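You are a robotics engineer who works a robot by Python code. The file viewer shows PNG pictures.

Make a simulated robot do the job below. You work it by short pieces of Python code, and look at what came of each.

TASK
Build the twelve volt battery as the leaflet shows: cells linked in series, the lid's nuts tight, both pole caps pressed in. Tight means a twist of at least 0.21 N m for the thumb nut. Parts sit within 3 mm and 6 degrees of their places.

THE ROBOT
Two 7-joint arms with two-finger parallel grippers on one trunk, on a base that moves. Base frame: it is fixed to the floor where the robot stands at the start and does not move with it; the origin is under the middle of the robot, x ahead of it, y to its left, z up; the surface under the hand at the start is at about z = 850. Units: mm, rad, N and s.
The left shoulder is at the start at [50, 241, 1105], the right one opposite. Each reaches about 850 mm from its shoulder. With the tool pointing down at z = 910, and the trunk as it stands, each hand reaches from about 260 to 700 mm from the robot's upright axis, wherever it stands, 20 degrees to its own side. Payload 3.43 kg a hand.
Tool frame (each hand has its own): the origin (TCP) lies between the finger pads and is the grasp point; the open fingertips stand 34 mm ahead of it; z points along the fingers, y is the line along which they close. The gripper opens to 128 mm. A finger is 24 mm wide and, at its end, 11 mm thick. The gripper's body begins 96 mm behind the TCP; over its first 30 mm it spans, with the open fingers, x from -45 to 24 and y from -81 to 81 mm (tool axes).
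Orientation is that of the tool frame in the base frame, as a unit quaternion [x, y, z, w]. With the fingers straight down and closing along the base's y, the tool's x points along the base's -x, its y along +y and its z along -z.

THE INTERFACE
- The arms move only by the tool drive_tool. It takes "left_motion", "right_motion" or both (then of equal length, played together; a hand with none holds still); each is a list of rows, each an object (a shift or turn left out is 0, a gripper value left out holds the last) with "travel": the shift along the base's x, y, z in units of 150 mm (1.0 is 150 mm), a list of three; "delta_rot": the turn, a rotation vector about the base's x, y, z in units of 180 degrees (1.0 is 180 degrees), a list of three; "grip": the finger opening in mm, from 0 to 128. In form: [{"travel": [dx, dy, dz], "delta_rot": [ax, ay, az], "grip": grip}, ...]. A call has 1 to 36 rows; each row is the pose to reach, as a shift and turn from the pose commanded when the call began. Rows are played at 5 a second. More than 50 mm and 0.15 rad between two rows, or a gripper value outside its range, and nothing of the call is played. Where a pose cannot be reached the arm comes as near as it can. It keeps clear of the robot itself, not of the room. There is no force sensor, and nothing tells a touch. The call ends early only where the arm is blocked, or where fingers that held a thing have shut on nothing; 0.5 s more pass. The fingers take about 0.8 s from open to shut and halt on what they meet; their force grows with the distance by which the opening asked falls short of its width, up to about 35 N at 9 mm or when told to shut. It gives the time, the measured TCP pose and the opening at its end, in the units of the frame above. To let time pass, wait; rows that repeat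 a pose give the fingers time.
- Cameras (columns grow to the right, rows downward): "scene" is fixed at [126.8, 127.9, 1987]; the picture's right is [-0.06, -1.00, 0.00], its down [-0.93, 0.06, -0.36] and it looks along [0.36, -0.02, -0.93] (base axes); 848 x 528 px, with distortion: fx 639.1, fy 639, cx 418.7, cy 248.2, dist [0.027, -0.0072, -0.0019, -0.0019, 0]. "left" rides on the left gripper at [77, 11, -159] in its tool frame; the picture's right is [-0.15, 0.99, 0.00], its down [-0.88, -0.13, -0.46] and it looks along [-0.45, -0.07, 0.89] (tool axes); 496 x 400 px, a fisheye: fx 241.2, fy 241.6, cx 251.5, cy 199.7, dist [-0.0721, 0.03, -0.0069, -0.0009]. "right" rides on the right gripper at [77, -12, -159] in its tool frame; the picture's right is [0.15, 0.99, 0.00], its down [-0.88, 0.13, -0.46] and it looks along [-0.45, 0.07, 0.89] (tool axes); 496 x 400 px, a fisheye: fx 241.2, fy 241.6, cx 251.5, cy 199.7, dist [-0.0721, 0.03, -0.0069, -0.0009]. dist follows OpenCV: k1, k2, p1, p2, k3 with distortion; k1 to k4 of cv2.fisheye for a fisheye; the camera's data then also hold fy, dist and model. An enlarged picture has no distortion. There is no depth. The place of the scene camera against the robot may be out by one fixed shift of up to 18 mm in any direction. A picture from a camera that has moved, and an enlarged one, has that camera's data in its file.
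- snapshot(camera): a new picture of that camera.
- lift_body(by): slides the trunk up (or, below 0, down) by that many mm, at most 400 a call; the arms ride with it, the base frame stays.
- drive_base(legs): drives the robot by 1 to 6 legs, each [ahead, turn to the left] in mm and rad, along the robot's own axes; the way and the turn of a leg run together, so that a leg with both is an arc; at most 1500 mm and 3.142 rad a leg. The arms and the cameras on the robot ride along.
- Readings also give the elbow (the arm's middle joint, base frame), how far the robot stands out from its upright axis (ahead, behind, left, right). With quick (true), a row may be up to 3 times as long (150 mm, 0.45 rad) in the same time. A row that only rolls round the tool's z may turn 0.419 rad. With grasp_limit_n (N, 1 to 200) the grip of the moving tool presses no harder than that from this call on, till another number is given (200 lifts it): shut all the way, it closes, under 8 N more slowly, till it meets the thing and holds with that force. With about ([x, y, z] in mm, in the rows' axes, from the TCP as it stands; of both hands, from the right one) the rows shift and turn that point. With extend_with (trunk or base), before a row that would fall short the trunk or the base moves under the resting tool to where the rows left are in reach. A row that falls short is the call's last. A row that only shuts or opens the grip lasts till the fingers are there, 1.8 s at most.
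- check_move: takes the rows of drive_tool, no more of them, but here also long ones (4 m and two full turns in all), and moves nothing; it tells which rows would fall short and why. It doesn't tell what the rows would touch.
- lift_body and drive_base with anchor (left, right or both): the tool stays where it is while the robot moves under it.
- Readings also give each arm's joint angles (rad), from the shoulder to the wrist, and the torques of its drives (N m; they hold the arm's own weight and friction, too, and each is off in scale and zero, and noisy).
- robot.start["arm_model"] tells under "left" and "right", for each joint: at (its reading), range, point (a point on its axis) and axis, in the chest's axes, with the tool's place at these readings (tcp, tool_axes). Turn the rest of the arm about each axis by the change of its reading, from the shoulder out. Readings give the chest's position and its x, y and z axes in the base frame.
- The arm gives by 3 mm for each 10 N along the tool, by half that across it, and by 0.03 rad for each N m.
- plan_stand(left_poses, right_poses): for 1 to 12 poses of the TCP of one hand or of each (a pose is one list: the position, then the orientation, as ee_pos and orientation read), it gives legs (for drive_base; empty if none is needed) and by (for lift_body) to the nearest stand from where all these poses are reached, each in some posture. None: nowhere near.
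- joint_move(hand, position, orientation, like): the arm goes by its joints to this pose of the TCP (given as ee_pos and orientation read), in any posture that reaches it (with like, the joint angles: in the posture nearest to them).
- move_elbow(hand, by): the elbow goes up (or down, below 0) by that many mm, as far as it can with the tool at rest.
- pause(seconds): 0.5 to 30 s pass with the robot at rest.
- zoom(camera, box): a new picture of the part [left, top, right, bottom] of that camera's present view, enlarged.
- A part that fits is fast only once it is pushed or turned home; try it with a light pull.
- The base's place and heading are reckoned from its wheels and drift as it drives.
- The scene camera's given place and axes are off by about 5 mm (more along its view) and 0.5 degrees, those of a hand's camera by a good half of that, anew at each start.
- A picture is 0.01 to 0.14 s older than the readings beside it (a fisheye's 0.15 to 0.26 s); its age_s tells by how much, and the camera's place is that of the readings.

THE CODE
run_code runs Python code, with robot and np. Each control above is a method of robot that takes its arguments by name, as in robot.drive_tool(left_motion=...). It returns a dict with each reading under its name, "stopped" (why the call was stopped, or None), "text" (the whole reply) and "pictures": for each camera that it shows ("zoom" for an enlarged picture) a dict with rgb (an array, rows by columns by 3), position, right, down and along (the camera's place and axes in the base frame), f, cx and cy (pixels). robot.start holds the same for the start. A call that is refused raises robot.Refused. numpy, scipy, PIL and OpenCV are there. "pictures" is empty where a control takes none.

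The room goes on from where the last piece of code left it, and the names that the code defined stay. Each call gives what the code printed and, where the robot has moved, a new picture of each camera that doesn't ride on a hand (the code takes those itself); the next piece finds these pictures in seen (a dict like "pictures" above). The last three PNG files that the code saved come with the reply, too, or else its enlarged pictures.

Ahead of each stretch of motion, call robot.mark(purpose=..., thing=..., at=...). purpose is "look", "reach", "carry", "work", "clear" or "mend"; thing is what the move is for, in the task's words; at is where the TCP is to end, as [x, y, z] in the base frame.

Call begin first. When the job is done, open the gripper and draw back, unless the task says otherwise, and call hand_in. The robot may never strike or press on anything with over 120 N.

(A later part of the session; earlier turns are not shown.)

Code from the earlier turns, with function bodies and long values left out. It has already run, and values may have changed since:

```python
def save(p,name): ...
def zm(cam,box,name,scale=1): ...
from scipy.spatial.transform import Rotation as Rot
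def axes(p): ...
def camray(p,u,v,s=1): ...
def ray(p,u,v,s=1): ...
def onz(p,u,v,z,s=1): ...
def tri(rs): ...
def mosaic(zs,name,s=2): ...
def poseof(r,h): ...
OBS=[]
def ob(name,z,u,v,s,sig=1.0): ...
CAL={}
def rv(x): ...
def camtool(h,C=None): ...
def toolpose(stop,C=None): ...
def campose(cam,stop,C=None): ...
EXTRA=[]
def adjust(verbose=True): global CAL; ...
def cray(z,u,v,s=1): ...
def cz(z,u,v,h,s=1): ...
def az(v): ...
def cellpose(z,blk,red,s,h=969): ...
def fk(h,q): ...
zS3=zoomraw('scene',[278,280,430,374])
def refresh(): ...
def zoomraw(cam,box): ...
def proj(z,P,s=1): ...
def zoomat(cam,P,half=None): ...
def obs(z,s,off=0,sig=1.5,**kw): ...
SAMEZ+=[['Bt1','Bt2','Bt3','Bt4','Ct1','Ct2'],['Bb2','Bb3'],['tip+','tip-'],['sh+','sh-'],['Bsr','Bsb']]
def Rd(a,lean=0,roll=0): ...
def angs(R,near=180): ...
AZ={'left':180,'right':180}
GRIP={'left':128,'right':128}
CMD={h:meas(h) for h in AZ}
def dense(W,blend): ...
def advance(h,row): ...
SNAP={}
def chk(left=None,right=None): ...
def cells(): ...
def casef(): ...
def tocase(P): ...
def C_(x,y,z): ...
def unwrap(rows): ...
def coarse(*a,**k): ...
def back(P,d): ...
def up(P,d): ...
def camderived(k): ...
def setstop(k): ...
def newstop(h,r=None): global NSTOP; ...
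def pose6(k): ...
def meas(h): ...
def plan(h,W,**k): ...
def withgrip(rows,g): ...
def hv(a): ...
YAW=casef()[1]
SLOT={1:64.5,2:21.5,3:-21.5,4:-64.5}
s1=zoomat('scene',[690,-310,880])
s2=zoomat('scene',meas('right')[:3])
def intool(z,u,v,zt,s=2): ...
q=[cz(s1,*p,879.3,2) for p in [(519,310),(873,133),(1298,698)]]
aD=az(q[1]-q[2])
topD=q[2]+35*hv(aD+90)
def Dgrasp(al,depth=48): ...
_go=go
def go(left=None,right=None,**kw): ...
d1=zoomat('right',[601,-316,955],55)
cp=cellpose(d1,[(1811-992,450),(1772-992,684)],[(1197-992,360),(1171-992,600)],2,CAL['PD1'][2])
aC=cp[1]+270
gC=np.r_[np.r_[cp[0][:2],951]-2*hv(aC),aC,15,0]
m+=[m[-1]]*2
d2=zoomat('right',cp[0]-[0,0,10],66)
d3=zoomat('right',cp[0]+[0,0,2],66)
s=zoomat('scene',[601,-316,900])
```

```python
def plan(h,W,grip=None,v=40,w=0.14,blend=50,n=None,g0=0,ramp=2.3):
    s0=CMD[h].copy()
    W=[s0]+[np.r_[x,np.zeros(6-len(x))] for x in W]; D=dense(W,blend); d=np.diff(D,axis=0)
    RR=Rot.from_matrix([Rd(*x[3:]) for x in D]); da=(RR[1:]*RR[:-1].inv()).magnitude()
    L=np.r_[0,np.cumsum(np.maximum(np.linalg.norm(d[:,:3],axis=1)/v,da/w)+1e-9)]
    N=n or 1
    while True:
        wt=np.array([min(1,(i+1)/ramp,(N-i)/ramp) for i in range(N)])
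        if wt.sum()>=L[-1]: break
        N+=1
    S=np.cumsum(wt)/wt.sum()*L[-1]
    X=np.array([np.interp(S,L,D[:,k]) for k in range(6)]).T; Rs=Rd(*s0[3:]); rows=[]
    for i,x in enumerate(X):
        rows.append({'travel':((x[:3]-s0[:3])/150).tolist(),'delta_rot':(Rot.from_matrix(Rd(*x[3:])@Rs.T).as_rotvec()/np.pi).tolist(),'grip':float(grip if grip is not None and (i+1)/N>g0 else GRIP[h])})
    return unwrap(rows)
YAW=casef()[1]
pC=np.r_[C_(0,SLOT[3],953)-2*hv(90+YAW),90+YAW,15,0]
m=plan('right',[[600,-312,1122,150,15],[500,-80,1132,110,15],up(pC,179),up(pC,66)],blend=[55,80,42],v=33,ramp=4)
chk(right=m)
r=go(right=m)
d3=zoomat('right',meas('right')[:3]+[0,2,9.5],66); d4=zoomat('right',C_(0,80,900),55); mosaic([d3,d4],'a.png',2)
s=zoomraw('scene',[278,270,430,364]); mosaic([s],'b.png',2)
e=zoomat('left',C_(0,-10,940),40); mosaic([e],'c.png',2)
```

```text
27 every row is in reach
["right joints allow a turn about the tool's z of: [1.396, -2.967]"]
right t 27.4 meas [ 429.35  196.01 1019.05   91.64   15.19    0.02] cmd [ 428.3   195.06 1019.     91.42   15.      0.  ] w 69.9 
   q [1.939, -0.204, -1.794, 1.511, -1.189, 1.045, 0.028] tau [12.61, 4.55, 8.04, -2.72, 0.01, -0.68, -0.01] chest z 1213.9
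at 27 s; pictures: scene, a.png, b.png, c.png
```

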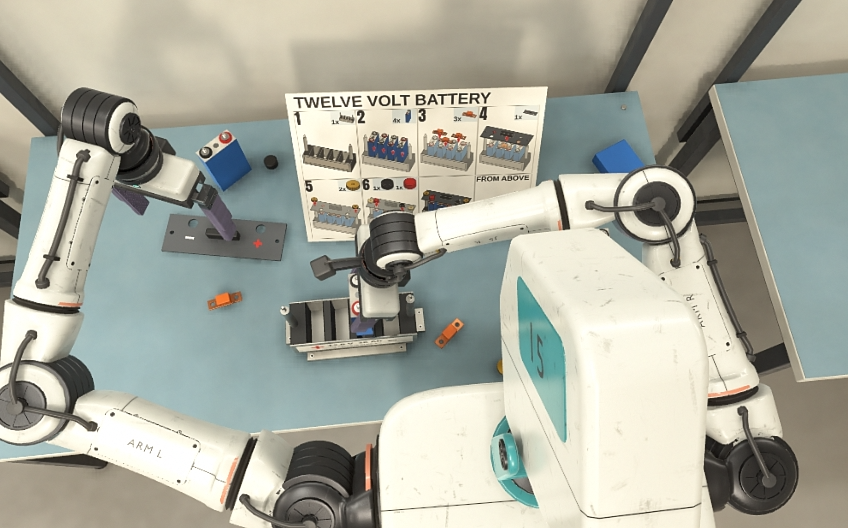

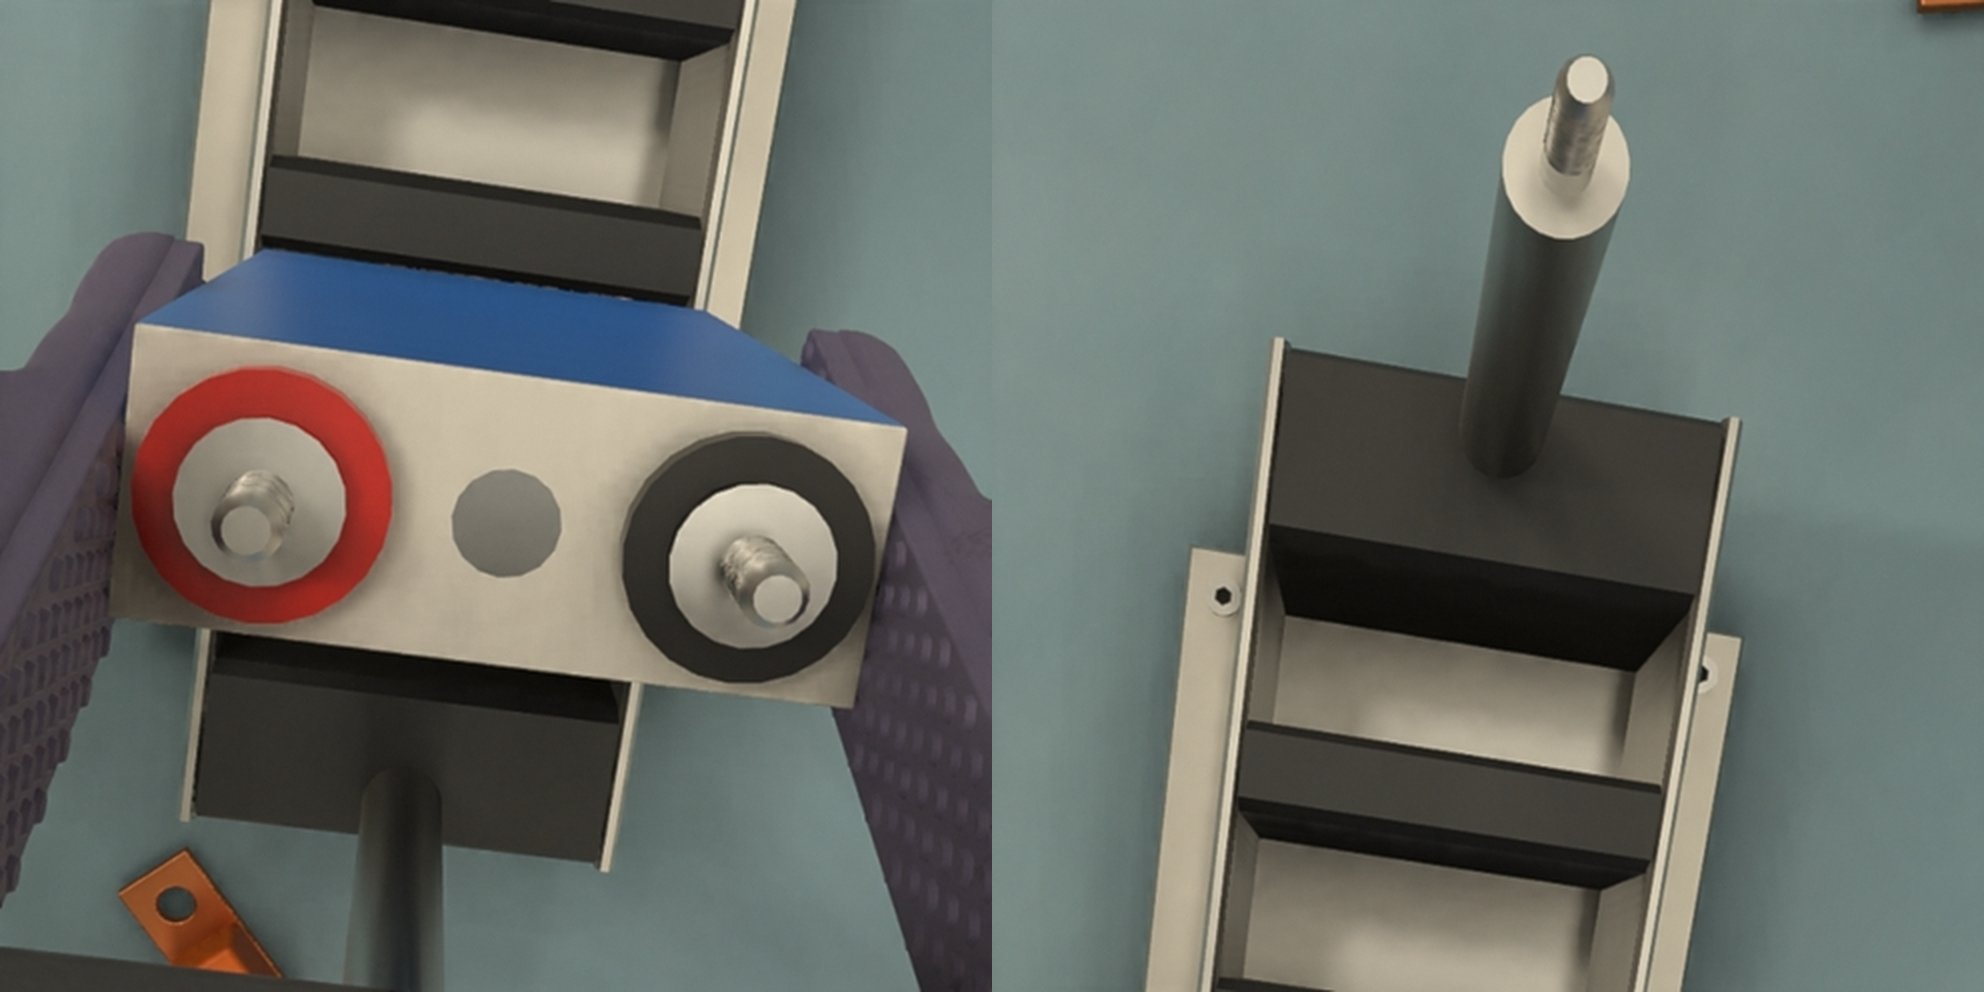

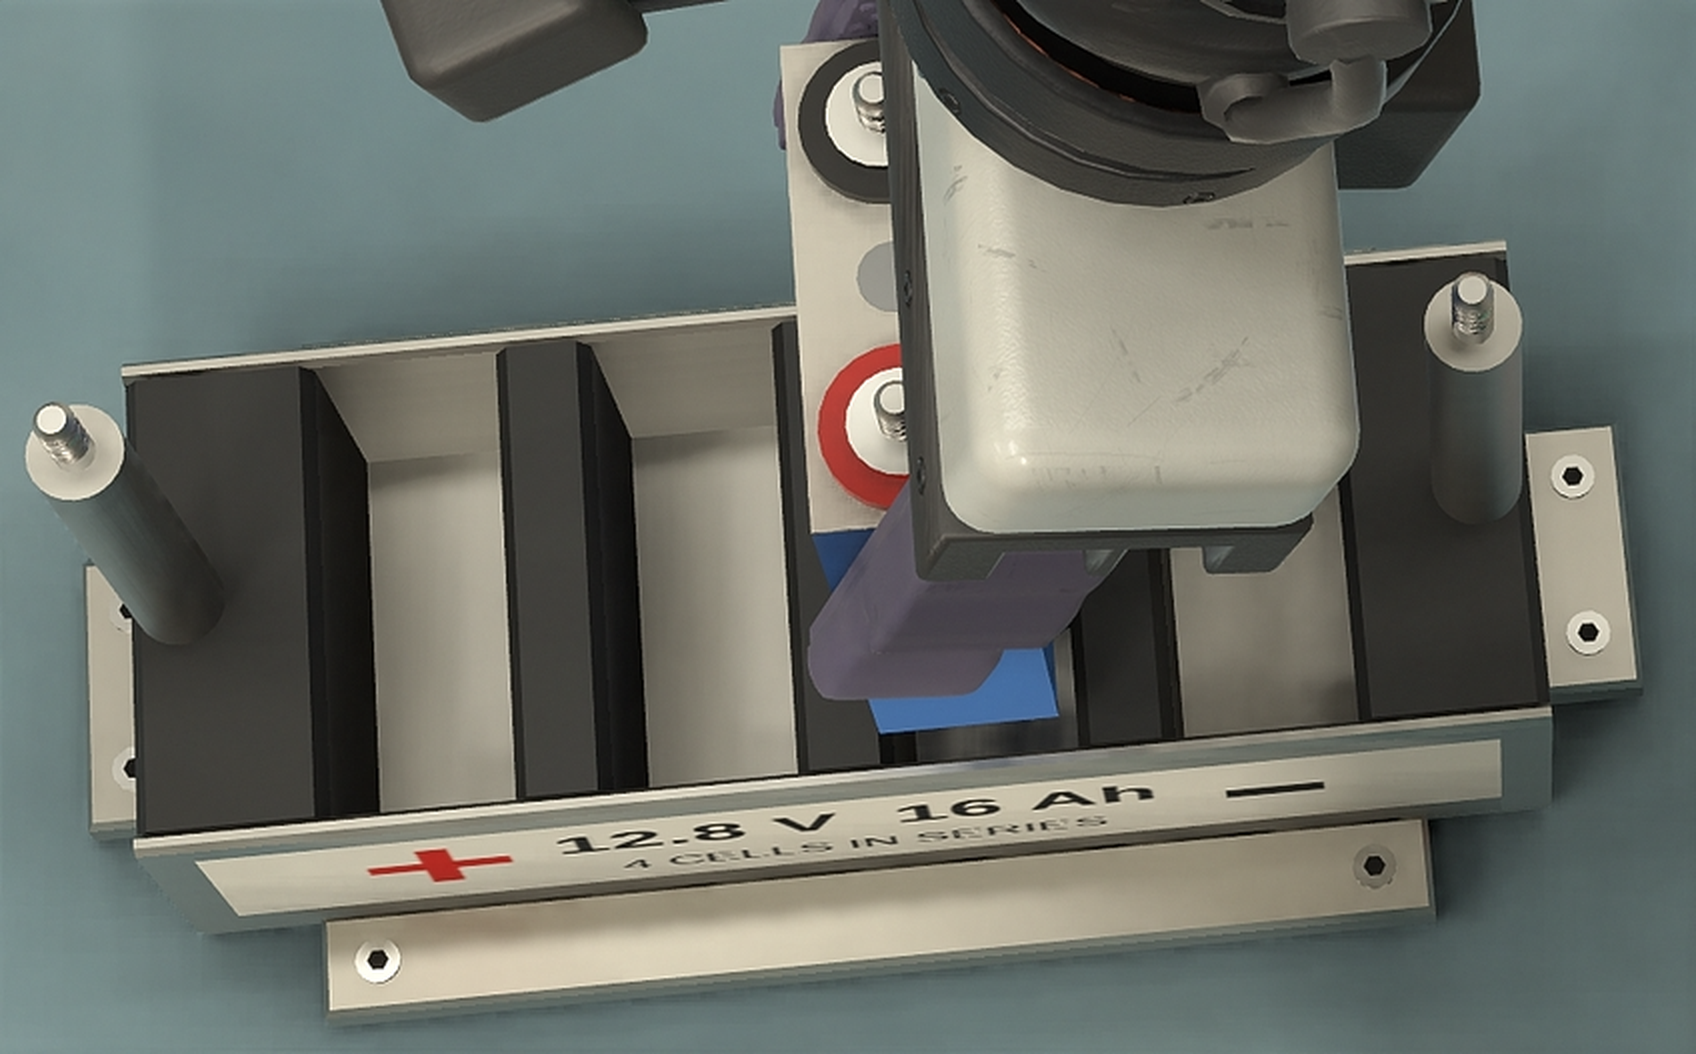

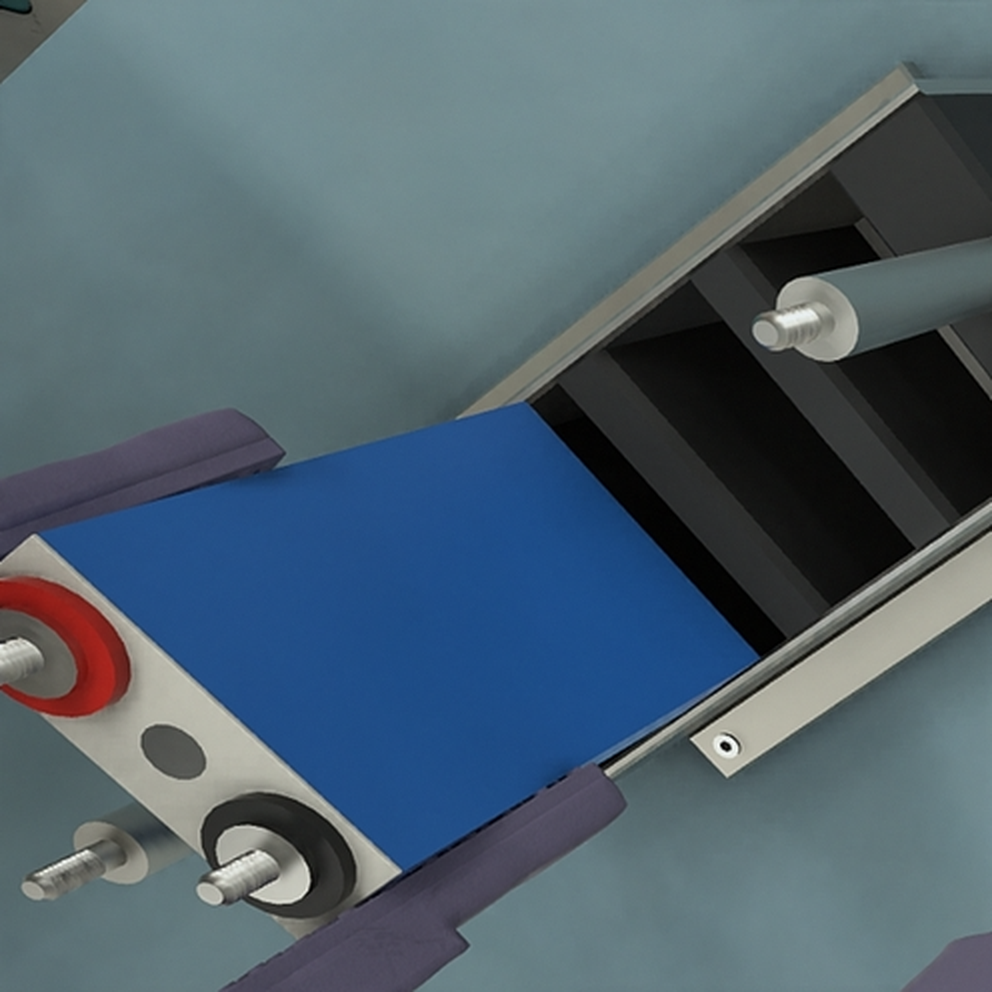

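```python
OBS[:]=[o for o in OBS if not (o['name'] in('cF+','cF-') and o['cam']=='scene' and o['sig']>1.2/2/zS3['f']*1.5)]
obs(d4,2,992,2,tip_p=(1587.5,79),sh_p=(1566,167),scr_p=(1223,596),cF_p=(1275,338),cB_p=(1741,420))
obs(d3,2,0,2,cF_m=(180,820),cB_m=(608,872),h1=(136,324),h2=(906,429),h3=(267,250),h4=(705,310),hs=(778,600))
obs(s,2,h1=(810,532),h2=(780,46),h3=(878,733),hs=(869,88))
obs(e,2,tip_p=(766,333.5),tip_m=(32,889),s6=(727,746),h1=(37,534),h2=(401,872),h3=(526,402),h4=(758,657),hs=(209,893))
adjust(['sh+','sh-','cF+'])
for n in ('h1','h2','h3','h4','hs'): print(n,tocase(CAL['P'+n]))
print(meas('right'),CMD['right'],casef())
```

```text
cost 63.522142971490396 553 257
camscene [13.44  2.42 -3.7  -2.29  7.12  4.51] +- [1.28 1.24 1.77 1.18 1.01 0.87]
camleft [-0.15 -1.57  1.03  2.67 -0.92  7.31] +- [0.59 0.49 1.37 1.39 1.09 1.01]
camright [ 0.13  0.88  1.99 -1.98  0.19  0.32] +- [0.57 0.47 1.35 1.33 1.13 1.04]
fing [ 0.91  1.79 -0.95 -0.13 -0.04] +- [0.57 0.6  0.96 0.12 0.27]
stopleft0 [-0.1  -0.2  -0.01  0.16 -0.47 -0.03] +- [0.58 0.57 0.55 1.17 1.26 1.23]
stand0 [ 1.42 -0.02 -0.15  0.05  0.09  0.03] +- [0.72 0.86 0.61 0.84 0.86 1.37]
stopright0 [ 0.11  0.2  -0.06 -0.16  0.6  -0.06] +- [0.58 0.57 0.54 1.12 1.27 1.21]
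stopleft1 [-0.8   0.01  0.74 -0.35 -0.71 -0.54] +- [0.45 0.41 0.45 1.05 1.14 0.91]
stopright2 [-0.47 -0.12 -0.59 -0.07 -0.39  0.71] +- [0.47 0.44 0.45 1.05 1.19 1.  ]
stopright4 [-0.23  0.12 -0.15  0.04  0.08 -0.05] +- [0.59 0.6  0.68 1.5  1.5  1.49]
stopleft3 [ 0.17 -0.38 -0.25  0.23  1.47 -0.2 ] +- [0.45 0.48 0.45 1.05 1.22 0.91]
stopright10 [ 0.79  0.1  -0.    0.03 -0.18 -0.06] +- [0.55 0.53 0.62 1.49 1.5  1.45]
stopright16 [-0.09 -0.04  0.67 -0.41 -0.01 -0.4 ] +- [0.48 0.46 0.47 1.25 1.26 1.11]
stopleft15 [ 0.59  0.3  -0.23  0.54  0.01  0.92] +- [0.48 0.52 0.56 1.24 1.29 1.21]
PcF+ [386.95 325.53 910.85] +- [0.59 0.55 1.38]
Psh+ [425.04 318.41 996.5 ] +- [0.54 0.52 1.37]
Psh- [430.03 118.49 996.51] +- [0.47 0.44 1.37]
big cF+ scene None [-0.01 -3.17]
fing res [-0.21 -0.53  0.37 -0.3  -0.55  0.09  0.33  0.84  0.15  0.35 -0.2  -0.62  0.13  0.05 -0.11 -0.01]
h1 [ -33.57   -7.04 1040.66]
h2 [  36.02   -6.87 1041.05]
h3 [-33.57  -6.43 923.22]
h4 [ 35.88  -6.16 924.29]
hs [  23.13  -20.1  1057.85]
[ 429.26  195.97 1019.72   91.62   15.17    0.03] [ 428.3   195.06 1019.     91.42   15.      0.  ] (array([427.53, 218.45, 996.51]), np.float64(1.430113914697543))
at 27 s; pictures: none, as the robot has not moved
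```

```python
def dcase(dx,dy,dz=0,da=0,dl=0,dr=0): return np.r_[rv([0,0,np.radians(YAW)])@[dx,dy,dz],da,dl,dr]
def rowsto(h,P,grip=None):
    s0=CMD[h]; Rs=Rd(*s0[3:])
    return unwrap([{'travel':((x[:3]-s0[:3])/150).tolist(),'delta_rot':(Rot.from_matrix(Rd(*x[3:])@Rs.T).as_rotvec()/np.pi).tolist(),'grip':float(GRIP[h] if grip is None else grip)} for x in P])
t=CMD['right']+dcase(-1.2,-1.25,0,-0.15,-0.25)
r=go(right=rowsto('right',[up(t,-d) for d in (4,8,12,17,24,34,45,55,62,66,68)]))
d3=zoomat('right',meas('right')[:3]+[0,2,9.5],66); e=zoomat('left',C_(0,-10,940),40); mosaic([d3,e],'a.png',2)
s=zoomraw('scene',[278,270,430,364]); mosaic([s],'b.png',2)
```

```text
["right joints allow a turn about the tool's z of: [0.873, -2.967]"]
right t 29.8 meas [427.21 194.79 954.75  91.15  14.97   0.07] cmd [427.14 193.78 951.    91.27  14.75   0.  ] w 69.9 
   q [1.855, -0.246, -1.923, 1.517, -1.267, 0.922, 0.07] tau [11.27, 3.03, 6.32, -2.36, 0.03, -0.41, 0.01] chest z 1214.2
at 30 s; pictures: scene, a.png, b.png
```

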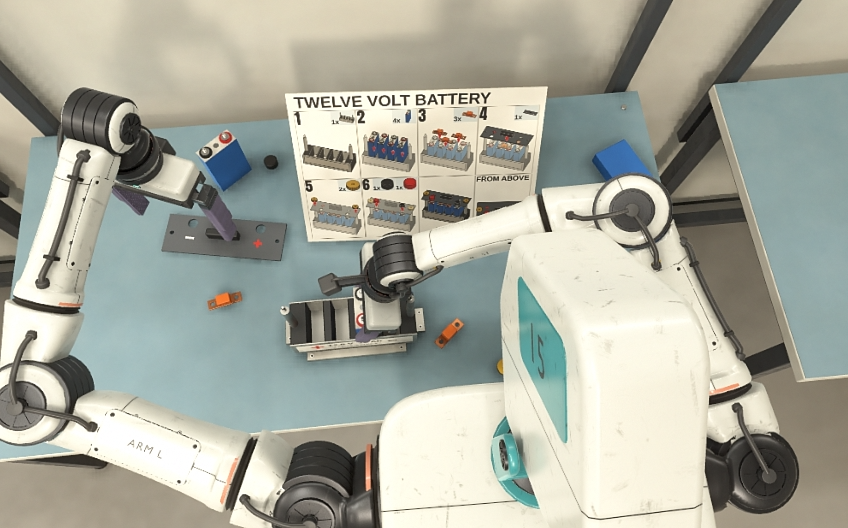

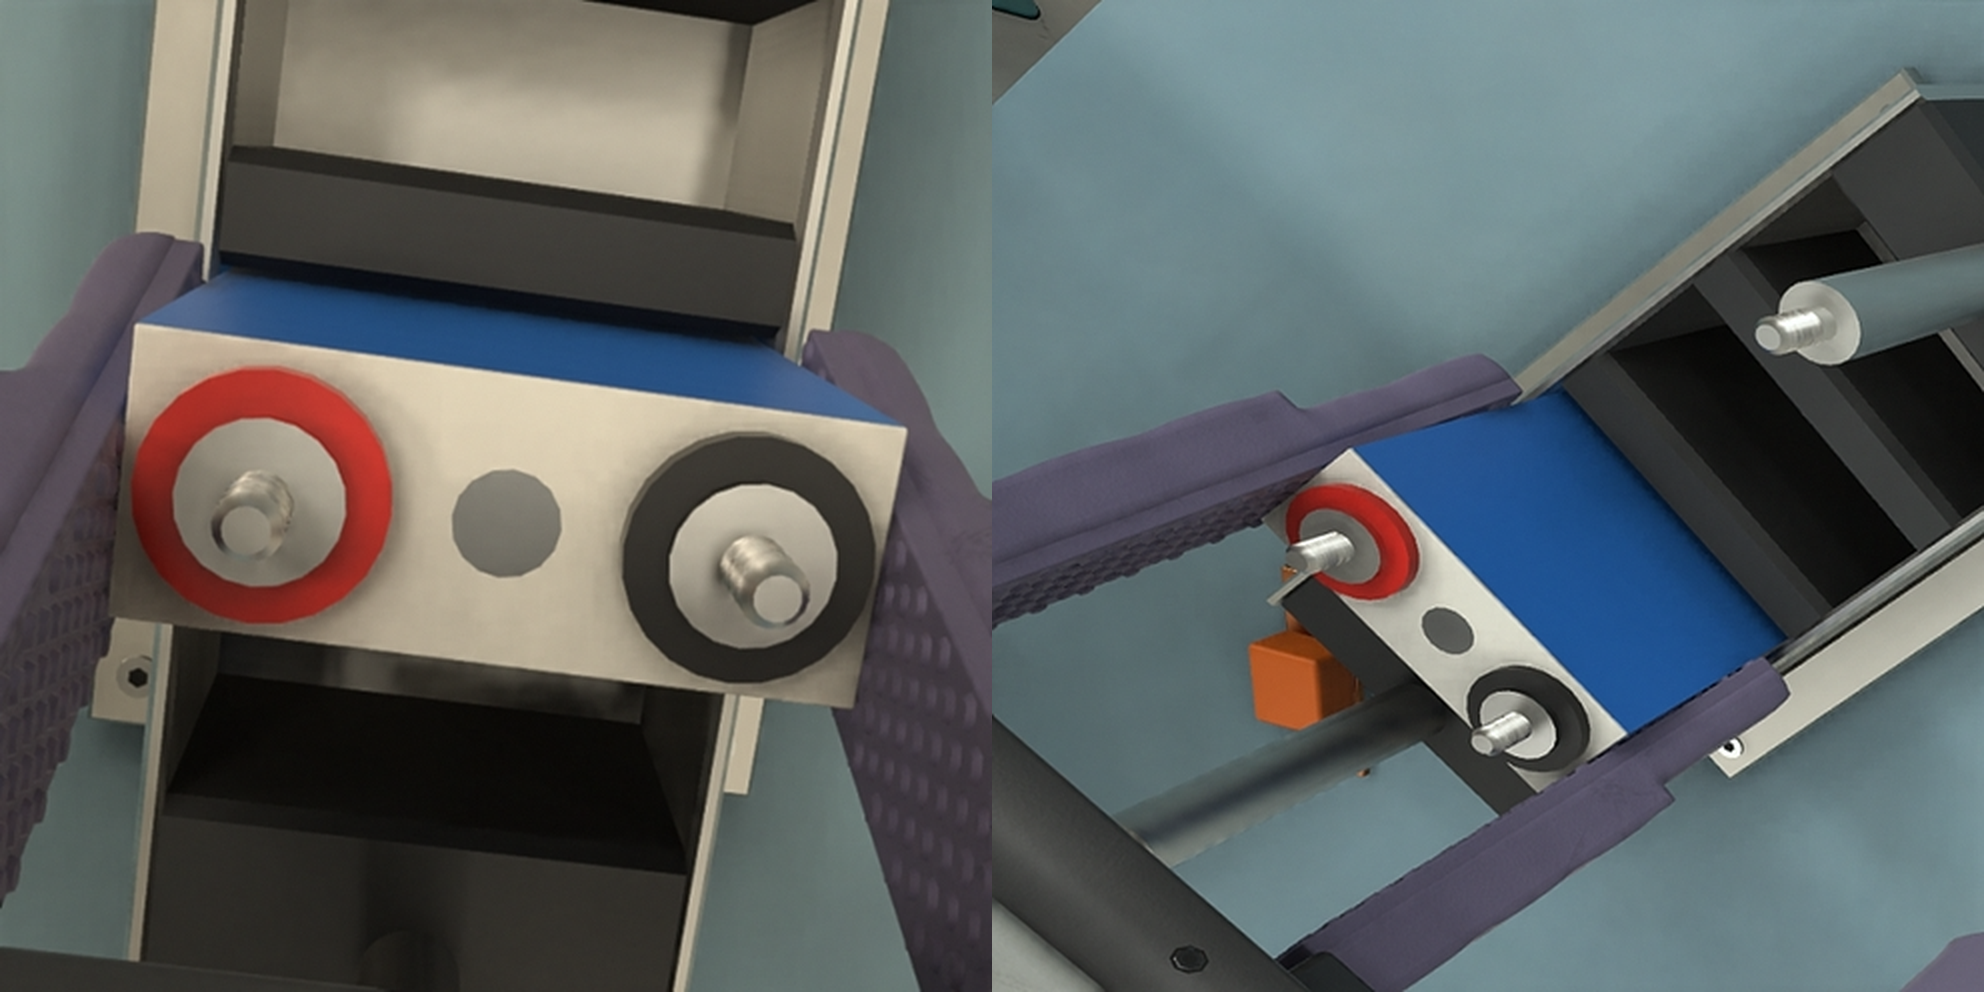

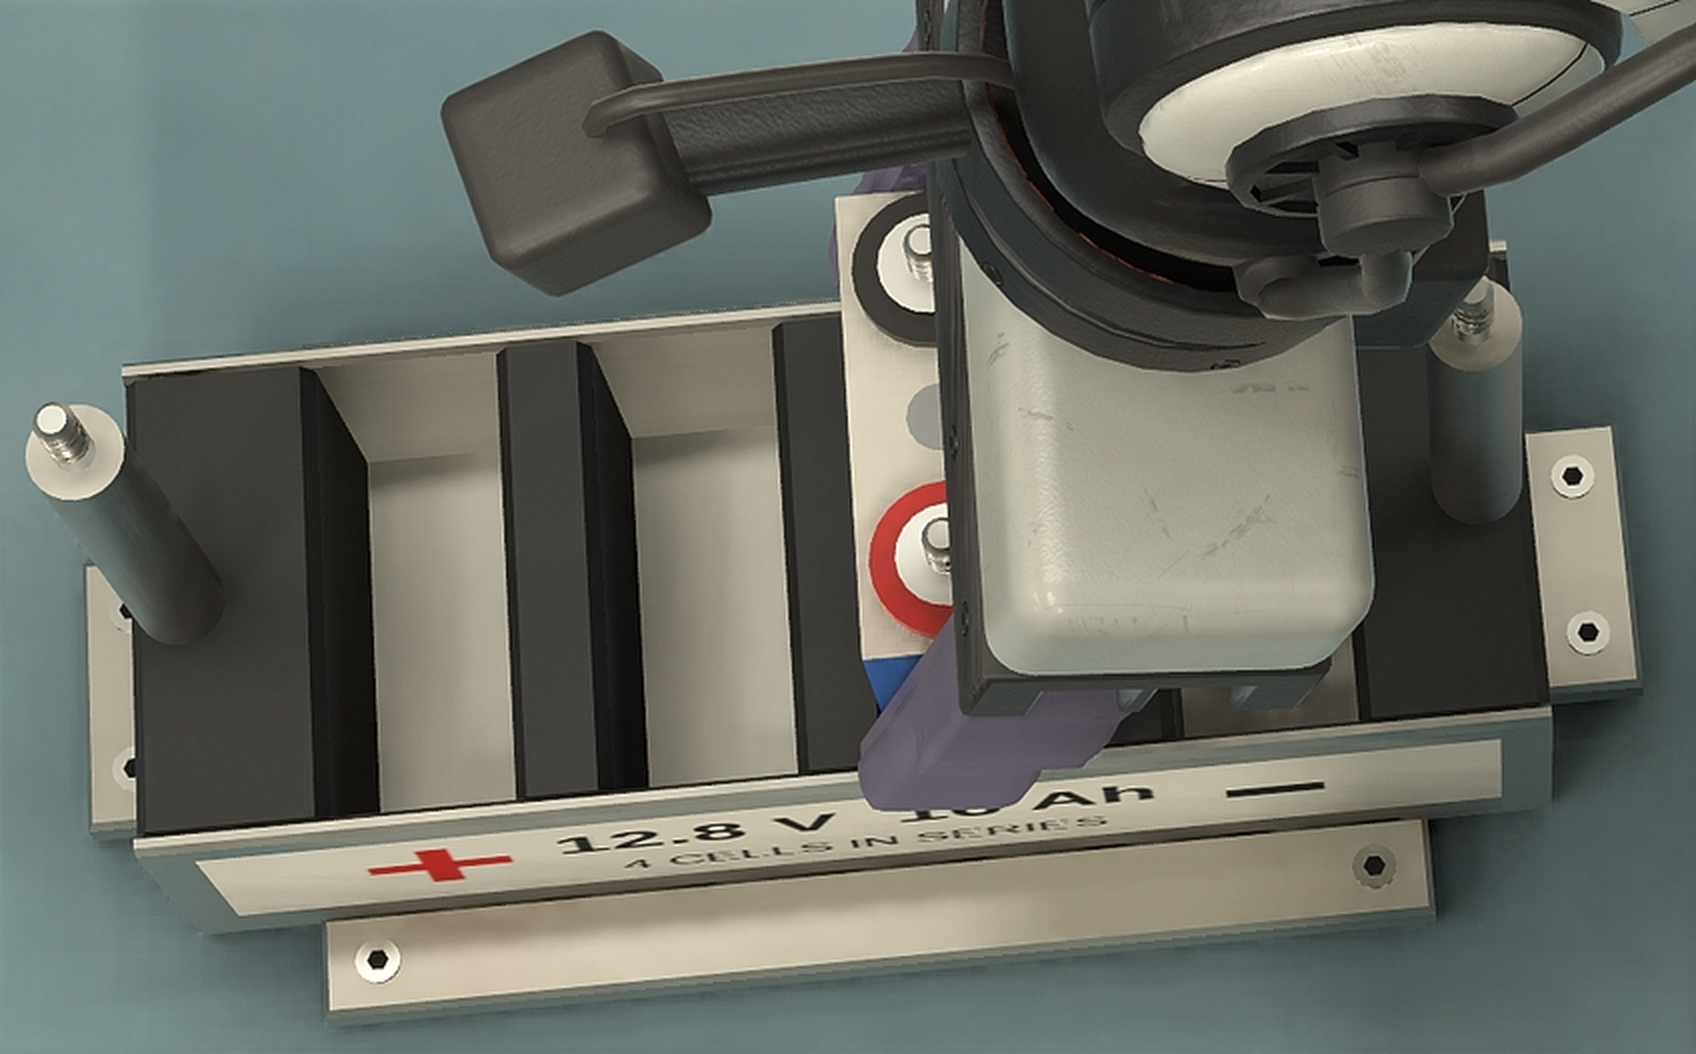

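```python
print(tocase(tri([cray(s,862,660,2),cray(e,1351-992,450,2)])[0]),tocase(tri([cray(s,835,198,2),cray(e,1628-992,734,2)])[0]))
ZT=CAL['PD1'][2]-120; print(ZT,CAL['PBb2'][2],CAL['Pk1h'][2],CAL['Plid1'][2])
q=[cz(s1,*p,ZT+27,2) for p in [(519,310),(873,133),(1298,698)]]; aD=az(q[1]-q[2]); topD=q[2]+35*hv(aD+90); print(q,aD,topD)
def Dgrasp(al,depth=50):
    tip=topD+depth*hv(aD); tip[2]=ZT+3.5+12*np.sin(np.radians(al))
    return back(np.r_[tip,aD,al,0],34)
gD=Dgrasp(55); print(gD)
def release(h,g,thing):
    robot.mark(purpose='clear',thing=thing,at=up(CMD[h],60)[:3].tolist()); return go(**{h:[{'grip':float(g)}]})
release('right',96,'cell in slot 3')
pre=up(gD,55); pre[:3]-=20*hv(aD)
m=plan('right',[back(CMD['right'],125),[610,-290,1055,38,42],pre],blend=[45,70],v=45)
chk(right=m)
robot.mark(purpose='mend',thing='fallen cell',at=gD[:3].tolist())
r=go(right=m); print(r['right_elbow'])
d1=zoomat('right',topD+55*hv(aD),80); mosaic([SNAP['right'],d1],'a.png',2)
s=zoomraw('scene',[278,270,430,364]); mosaic([s],'b.png',2)
```

```text
[-35.38  -8.1  974.36] [ 34.52  -8.32 973.95]
850.536923073043 852.9950169785271 853.9374227659665 855.2092877855928
[array([ 732.77, -265.58,  877.54]), array([ 761.38, -329.16,  877.54]), array([ 654.87, -377.63,  877.54])] 24.468515056486392 [ 640.37 -345.77  877.54]
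[ 660.53 -336.6   883.37   24.47   55.      0.  ]
["right joints allow a turn about the tool's z of: [0.873, -2.967]"]
right t 30.7 meas [427.42 193.62 951.    91.16  14.93  -0.01] cmd [427.14 193.78 951.    91.27  14.75   0.  ] w 95.8 
   q [1.85, -0.248, -1.929, 1.518, -1.272, 0.916, 0.072] tau [12.26, 3.25, 6.66, -1.44, -0.01, -0.41, 0.06] chest z 1214.0
18 every row is in reach
["right joints allow a turn about the tool's z of: [2.793, -4.189]"]
right t 34.7 meas [ 643.24 -344.95  937.11   24.29   55.19    0.18] cmd [ 642.33 -344.88  938.37   24.47   55.     -0.  ] w 95.8 
   q [1.621, 1.374, -2.093, 1.866, -2.166, 0.176, 0.508] tau [8.95, 0.23, 7.54, 0.95, 0.06, -0.89, 0.0] chest z 1211.9
[222.8, -541.5, 1204.9]
at 35 s; pictures: scene, a.png, b.png
```

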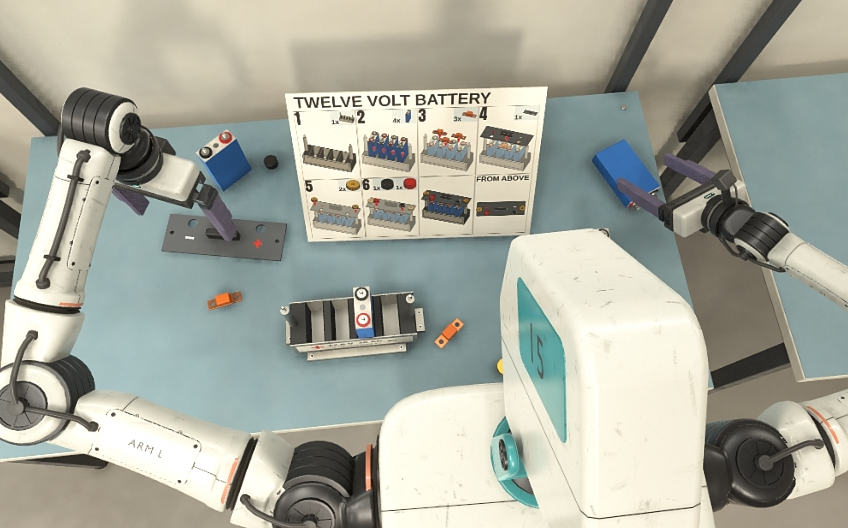

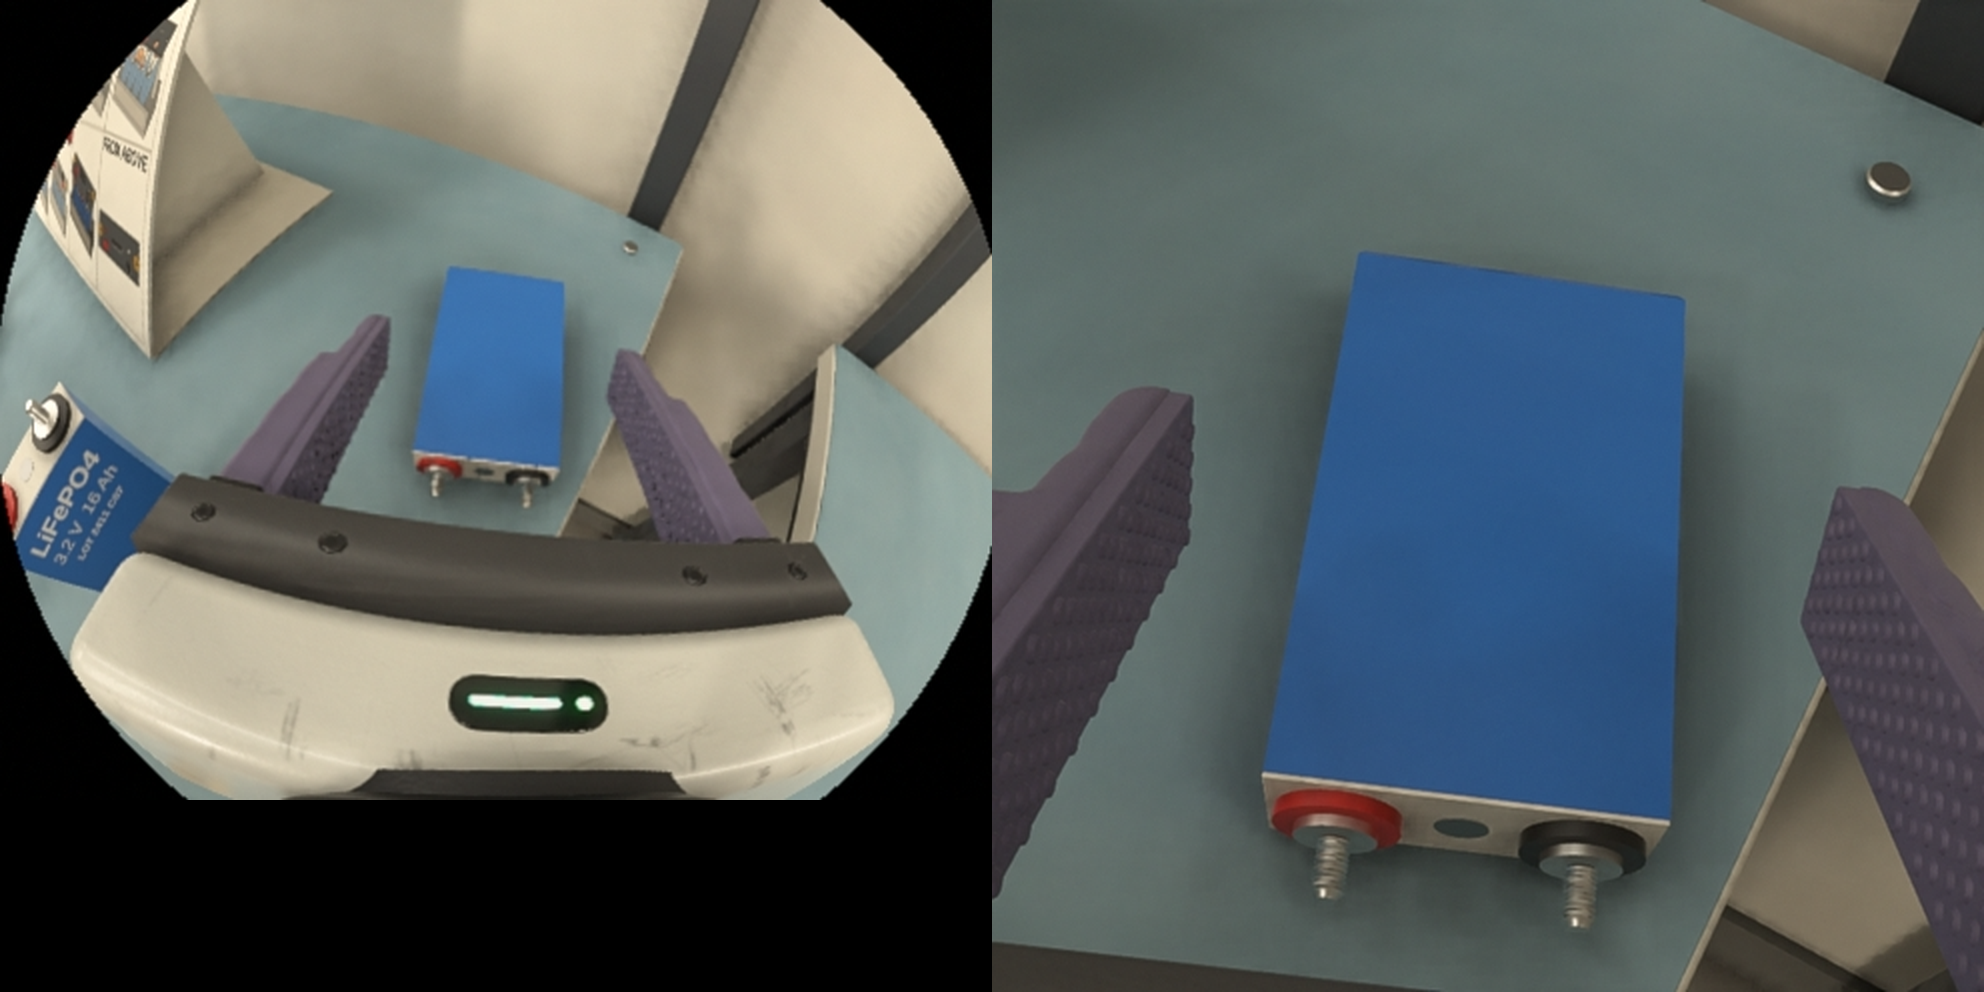

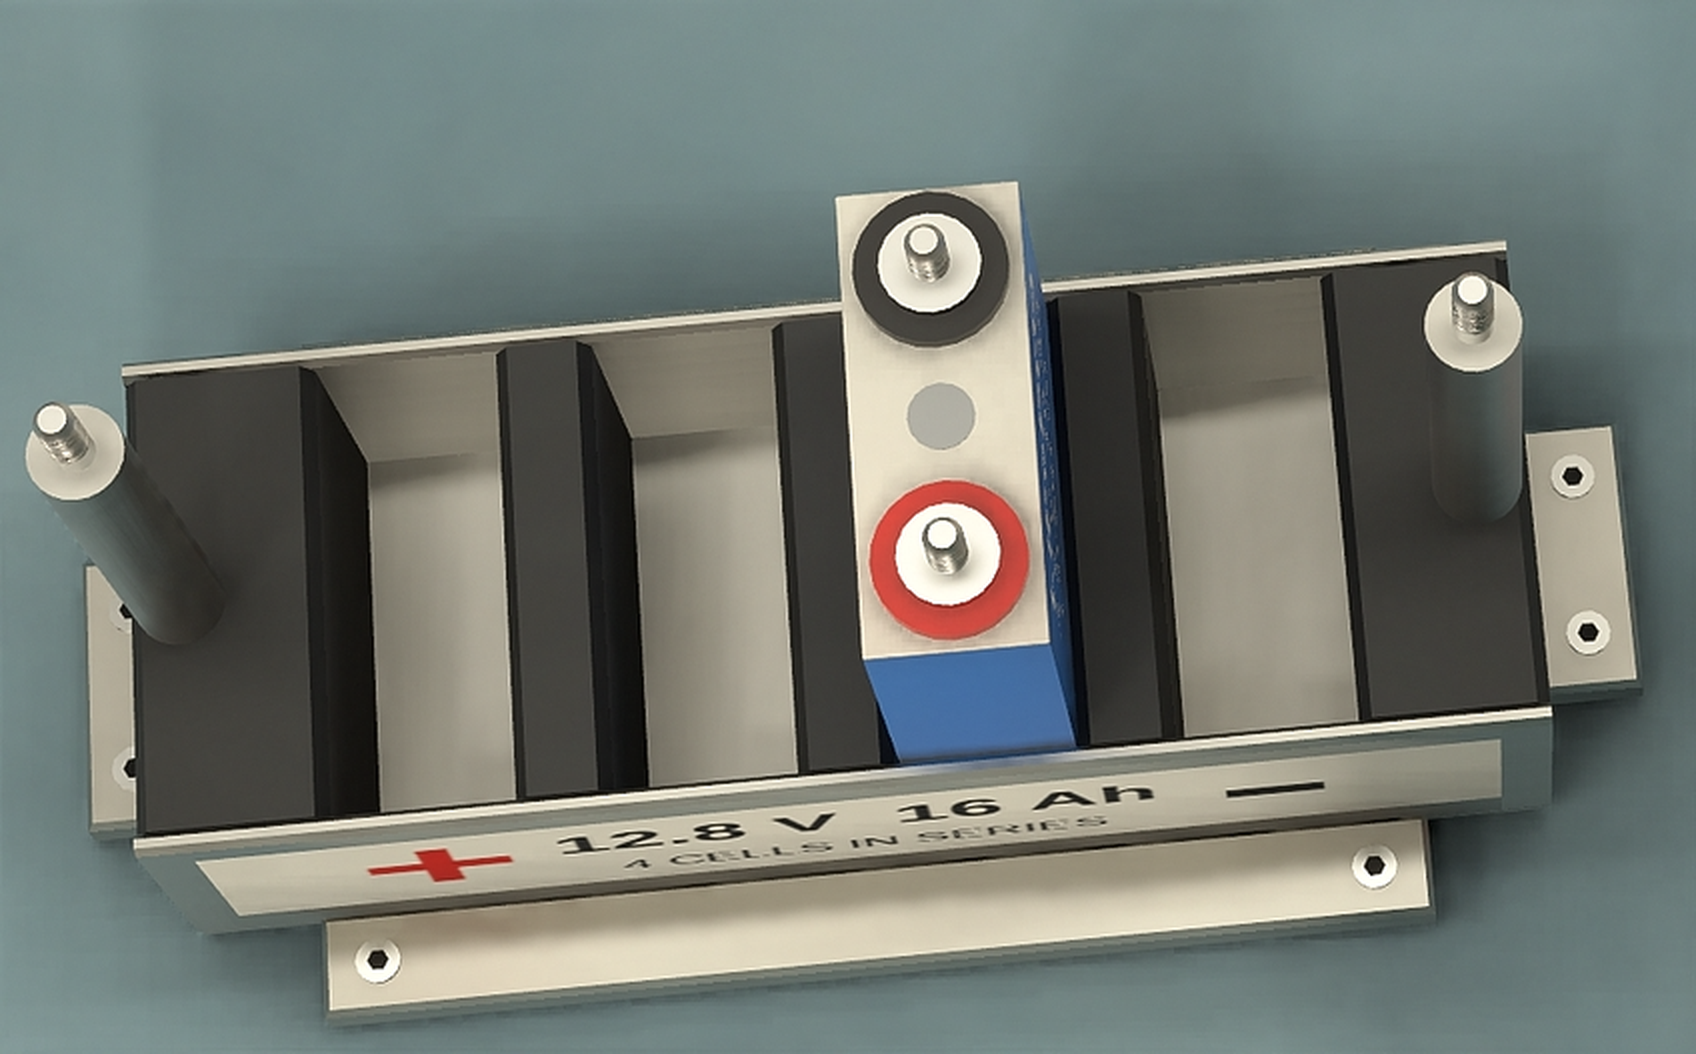

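```python
obs(d1,2,992,2,F1=(1358,256),F2=(1685,301),F3=(1670,825),rivet=(1889,178))
obs(s1,2,0,2,F1=(519,310),F2=(873,133),F3=(1299,700)); obs(s2,1.5,rivet=(502,701))
SAMEZ.append(['F1','F2','F3'])
adjust(['sh+','F1','F2','F3','rivet','D1'])
zf=CAL['PF1'][2]; q=[cz(d1,u-992,v,zf,2) for u,v in [(1358,256),(1685,301),(1670,825),(1262,777)]]
aD=az(q[0]+q[1]-q[2]-q[3]); topD=(q[2]+q[3])/2; ZT=zf-27; print(aD,topD,ZT,np.linalg.norm(q[0]-q[1]),np.linalg.norm(q[2]-q[3]),meas('right')-CMD['right'])
```

```text
cost 66.65721983426388 578 275
camscene [13.28  2.75 -4.64 -2.1   7.62  4.87] +- [1.24 1.22 1.58 1.14 0.98 0.82]
camleft [-0.34 -1.71  2.    2.51 -1.2   7.58] +- [0.57 0.47 1.12 1.36 1.08 0.99]
camright [-0.04  0.81  3.01 -2.26 -0.21  0.59] +- [0.55 0.45 1.09 1.3  1.11 1.02]
fing [ 0.87  1.4  -0.61 -0.17 -0.  ] +- [0.54 0.57 0.82 0.11 0.26]
stopleft0 [-0.05 -0.16 -0.04  0.16 -0.51 -0.03] +- [0.58 0.57 0.55 1.17 1.26 1.22]
stand0 [ 1.11  0.08 -0.1   0.04  0.09 -0.08] +- [0.71 0.86 0.61 0.84 0.86 1.36]
stopright0 [ 0.06  0.16 -0.01 -0.11  0.68 -0.01] +- [0.58 0.57 0.53 1.12 1.28 1.21]
stopleft1 [-1.    0.07  0.78 -0.4  -0.63 -0.62] +- [0.46 0.41 0.44 1.05 1.14 0.91]
stopright2 [-0.8  -0.16 -0.47  0.   -0.21  0.69] +- [0.46 0.44 0.44 1.04 1.18 0.99]
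stopright4 [-0.3  -0.3  -0.1  -0.09  0.09 -0.08] +- [0.57 0.58 0.68 1.5  1.5  1.49]
stopleft3 [ 0.17 -0.36 -0.26  0.3   1.38 -0.3 ] +- [0.46 0.48 0.45 1.05 1.2  0.91]
stopright10 [ 0.73 -0.09  0.05 -0.02 -0.17 -0.05] +- [0.55 0.52 0.62 1.49 1.5  1.45]
stopright16 [ 0.08 -0.23  0.75 -0.39 -0.23 -0.47] +- [0.47 0.45 0.47 1.24 1.24 1.11]
stopleft15 [ 0.57  0.33 -0.27  0.58  0.01  0.88] +- [0.48 0.52 0.57 1.25 1.29 1.21]
stopright22 [ 0.32  0.82 -0.25  0.35  0.42  0.17] +- [0.63 0.7  0.67 1.5  1.49 1.43]
PD1 [ 795.78 -312.91  969.66] +- [0.65 0.6  1.09]
PF1 [ 732.47 -265.94  876.7 ] +- [0.92 0.58 1.49]
PF2 [ 761.4  -329.58  876.72] +- [1.01 0.68 1.5 ]
PF3 [ 654.22 -378.2   876.7 ] +- [0.81 0.73 1.51]
Privet [ 852.08 -351.48  853.46] +- [1.35 0.82 1.78]
Psh+ [425.13 318.24 995.57] +- [0.54 0.5  1.09]
big cF+ scene None [ 0.01 -3.18]
fing res [-0.21 -0.43  0.42 -0.22 -0.62  0.03  0.29  0.77  0.1   0.45 -0.2  -0.51  0.2  -0.03 -0.02 -0.05]
24.41005877746783 [ 639.49 -346.5   876.7 ] 849.7028266501161 70.1221604898416 70.00678615006424 [ 1.23  0.75 -1.51 -0.21  0.17  0.23]
at 35 s; pictures: none, as the robot has not moved
```

```python
EXTRA.append(lambda C:[(C['PD1'][2]-970)/1.0,(C['PD1'][2]-C['PF1'][2]-93)/0.5])
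ZT=850.0
CMD['right']+=0.6*(meas('right')-CMD['right'])
gD=Dgrasp(55); print(gD)
m=withgrip(plan('right',[gD],v=20),0); m+=[m[-1]]*2
r=go(right=m)
BOXD=[170,95,330,255]
d2=zoomraw('right',BOXD)
r=go(right=plan('right',[up(gD,14)],v=6))
d3=zoomraw('right',BOXD); mosaic([d2,d3],'a.png',2)
s=zoomat('scene',[680,-330,880]); mosaic([s],'b.png',1.5)
```

```text
[ 659.66 -337.35  882.83   24.41   55.      0.  ]
["right joints allow a turn about the tool's z of: [4.363, -4.189]"]
right t 37.1 meas [ 659.32 -336.86  883.57   24.37   55.09   -0.01] cmd [ 659.66 -337.35  882.83   24.41   55.     -0.  ] w 69.7 
   q [1.218, 1.269, -1.777, 1.733, -2.513, 0.131, 0.785] tau [9.24, 3.64, 7.8, 1.0, -0.13, -1.04, 0.06] chest z 1211.9
["right joints allow a turn about the tool's z of: [4.189, -4.189]"]
right t 38.9 meas [ 660.2  -338.95  897.35   24.36   54.8     0.03] cmd [ 659.66 -337.35  896.83   24.41   55.     -0.  ] w 69.7 
   q [1.344, 1.283, -1.88, 1.759, -2.407, 0.145, 0.714] tau [12.44, 2.75, 9.26, 1.62, -0.05, -1.51, 0.0] chest z 1211.9
at 39 s; pictures: scene, a.png, b.png
```

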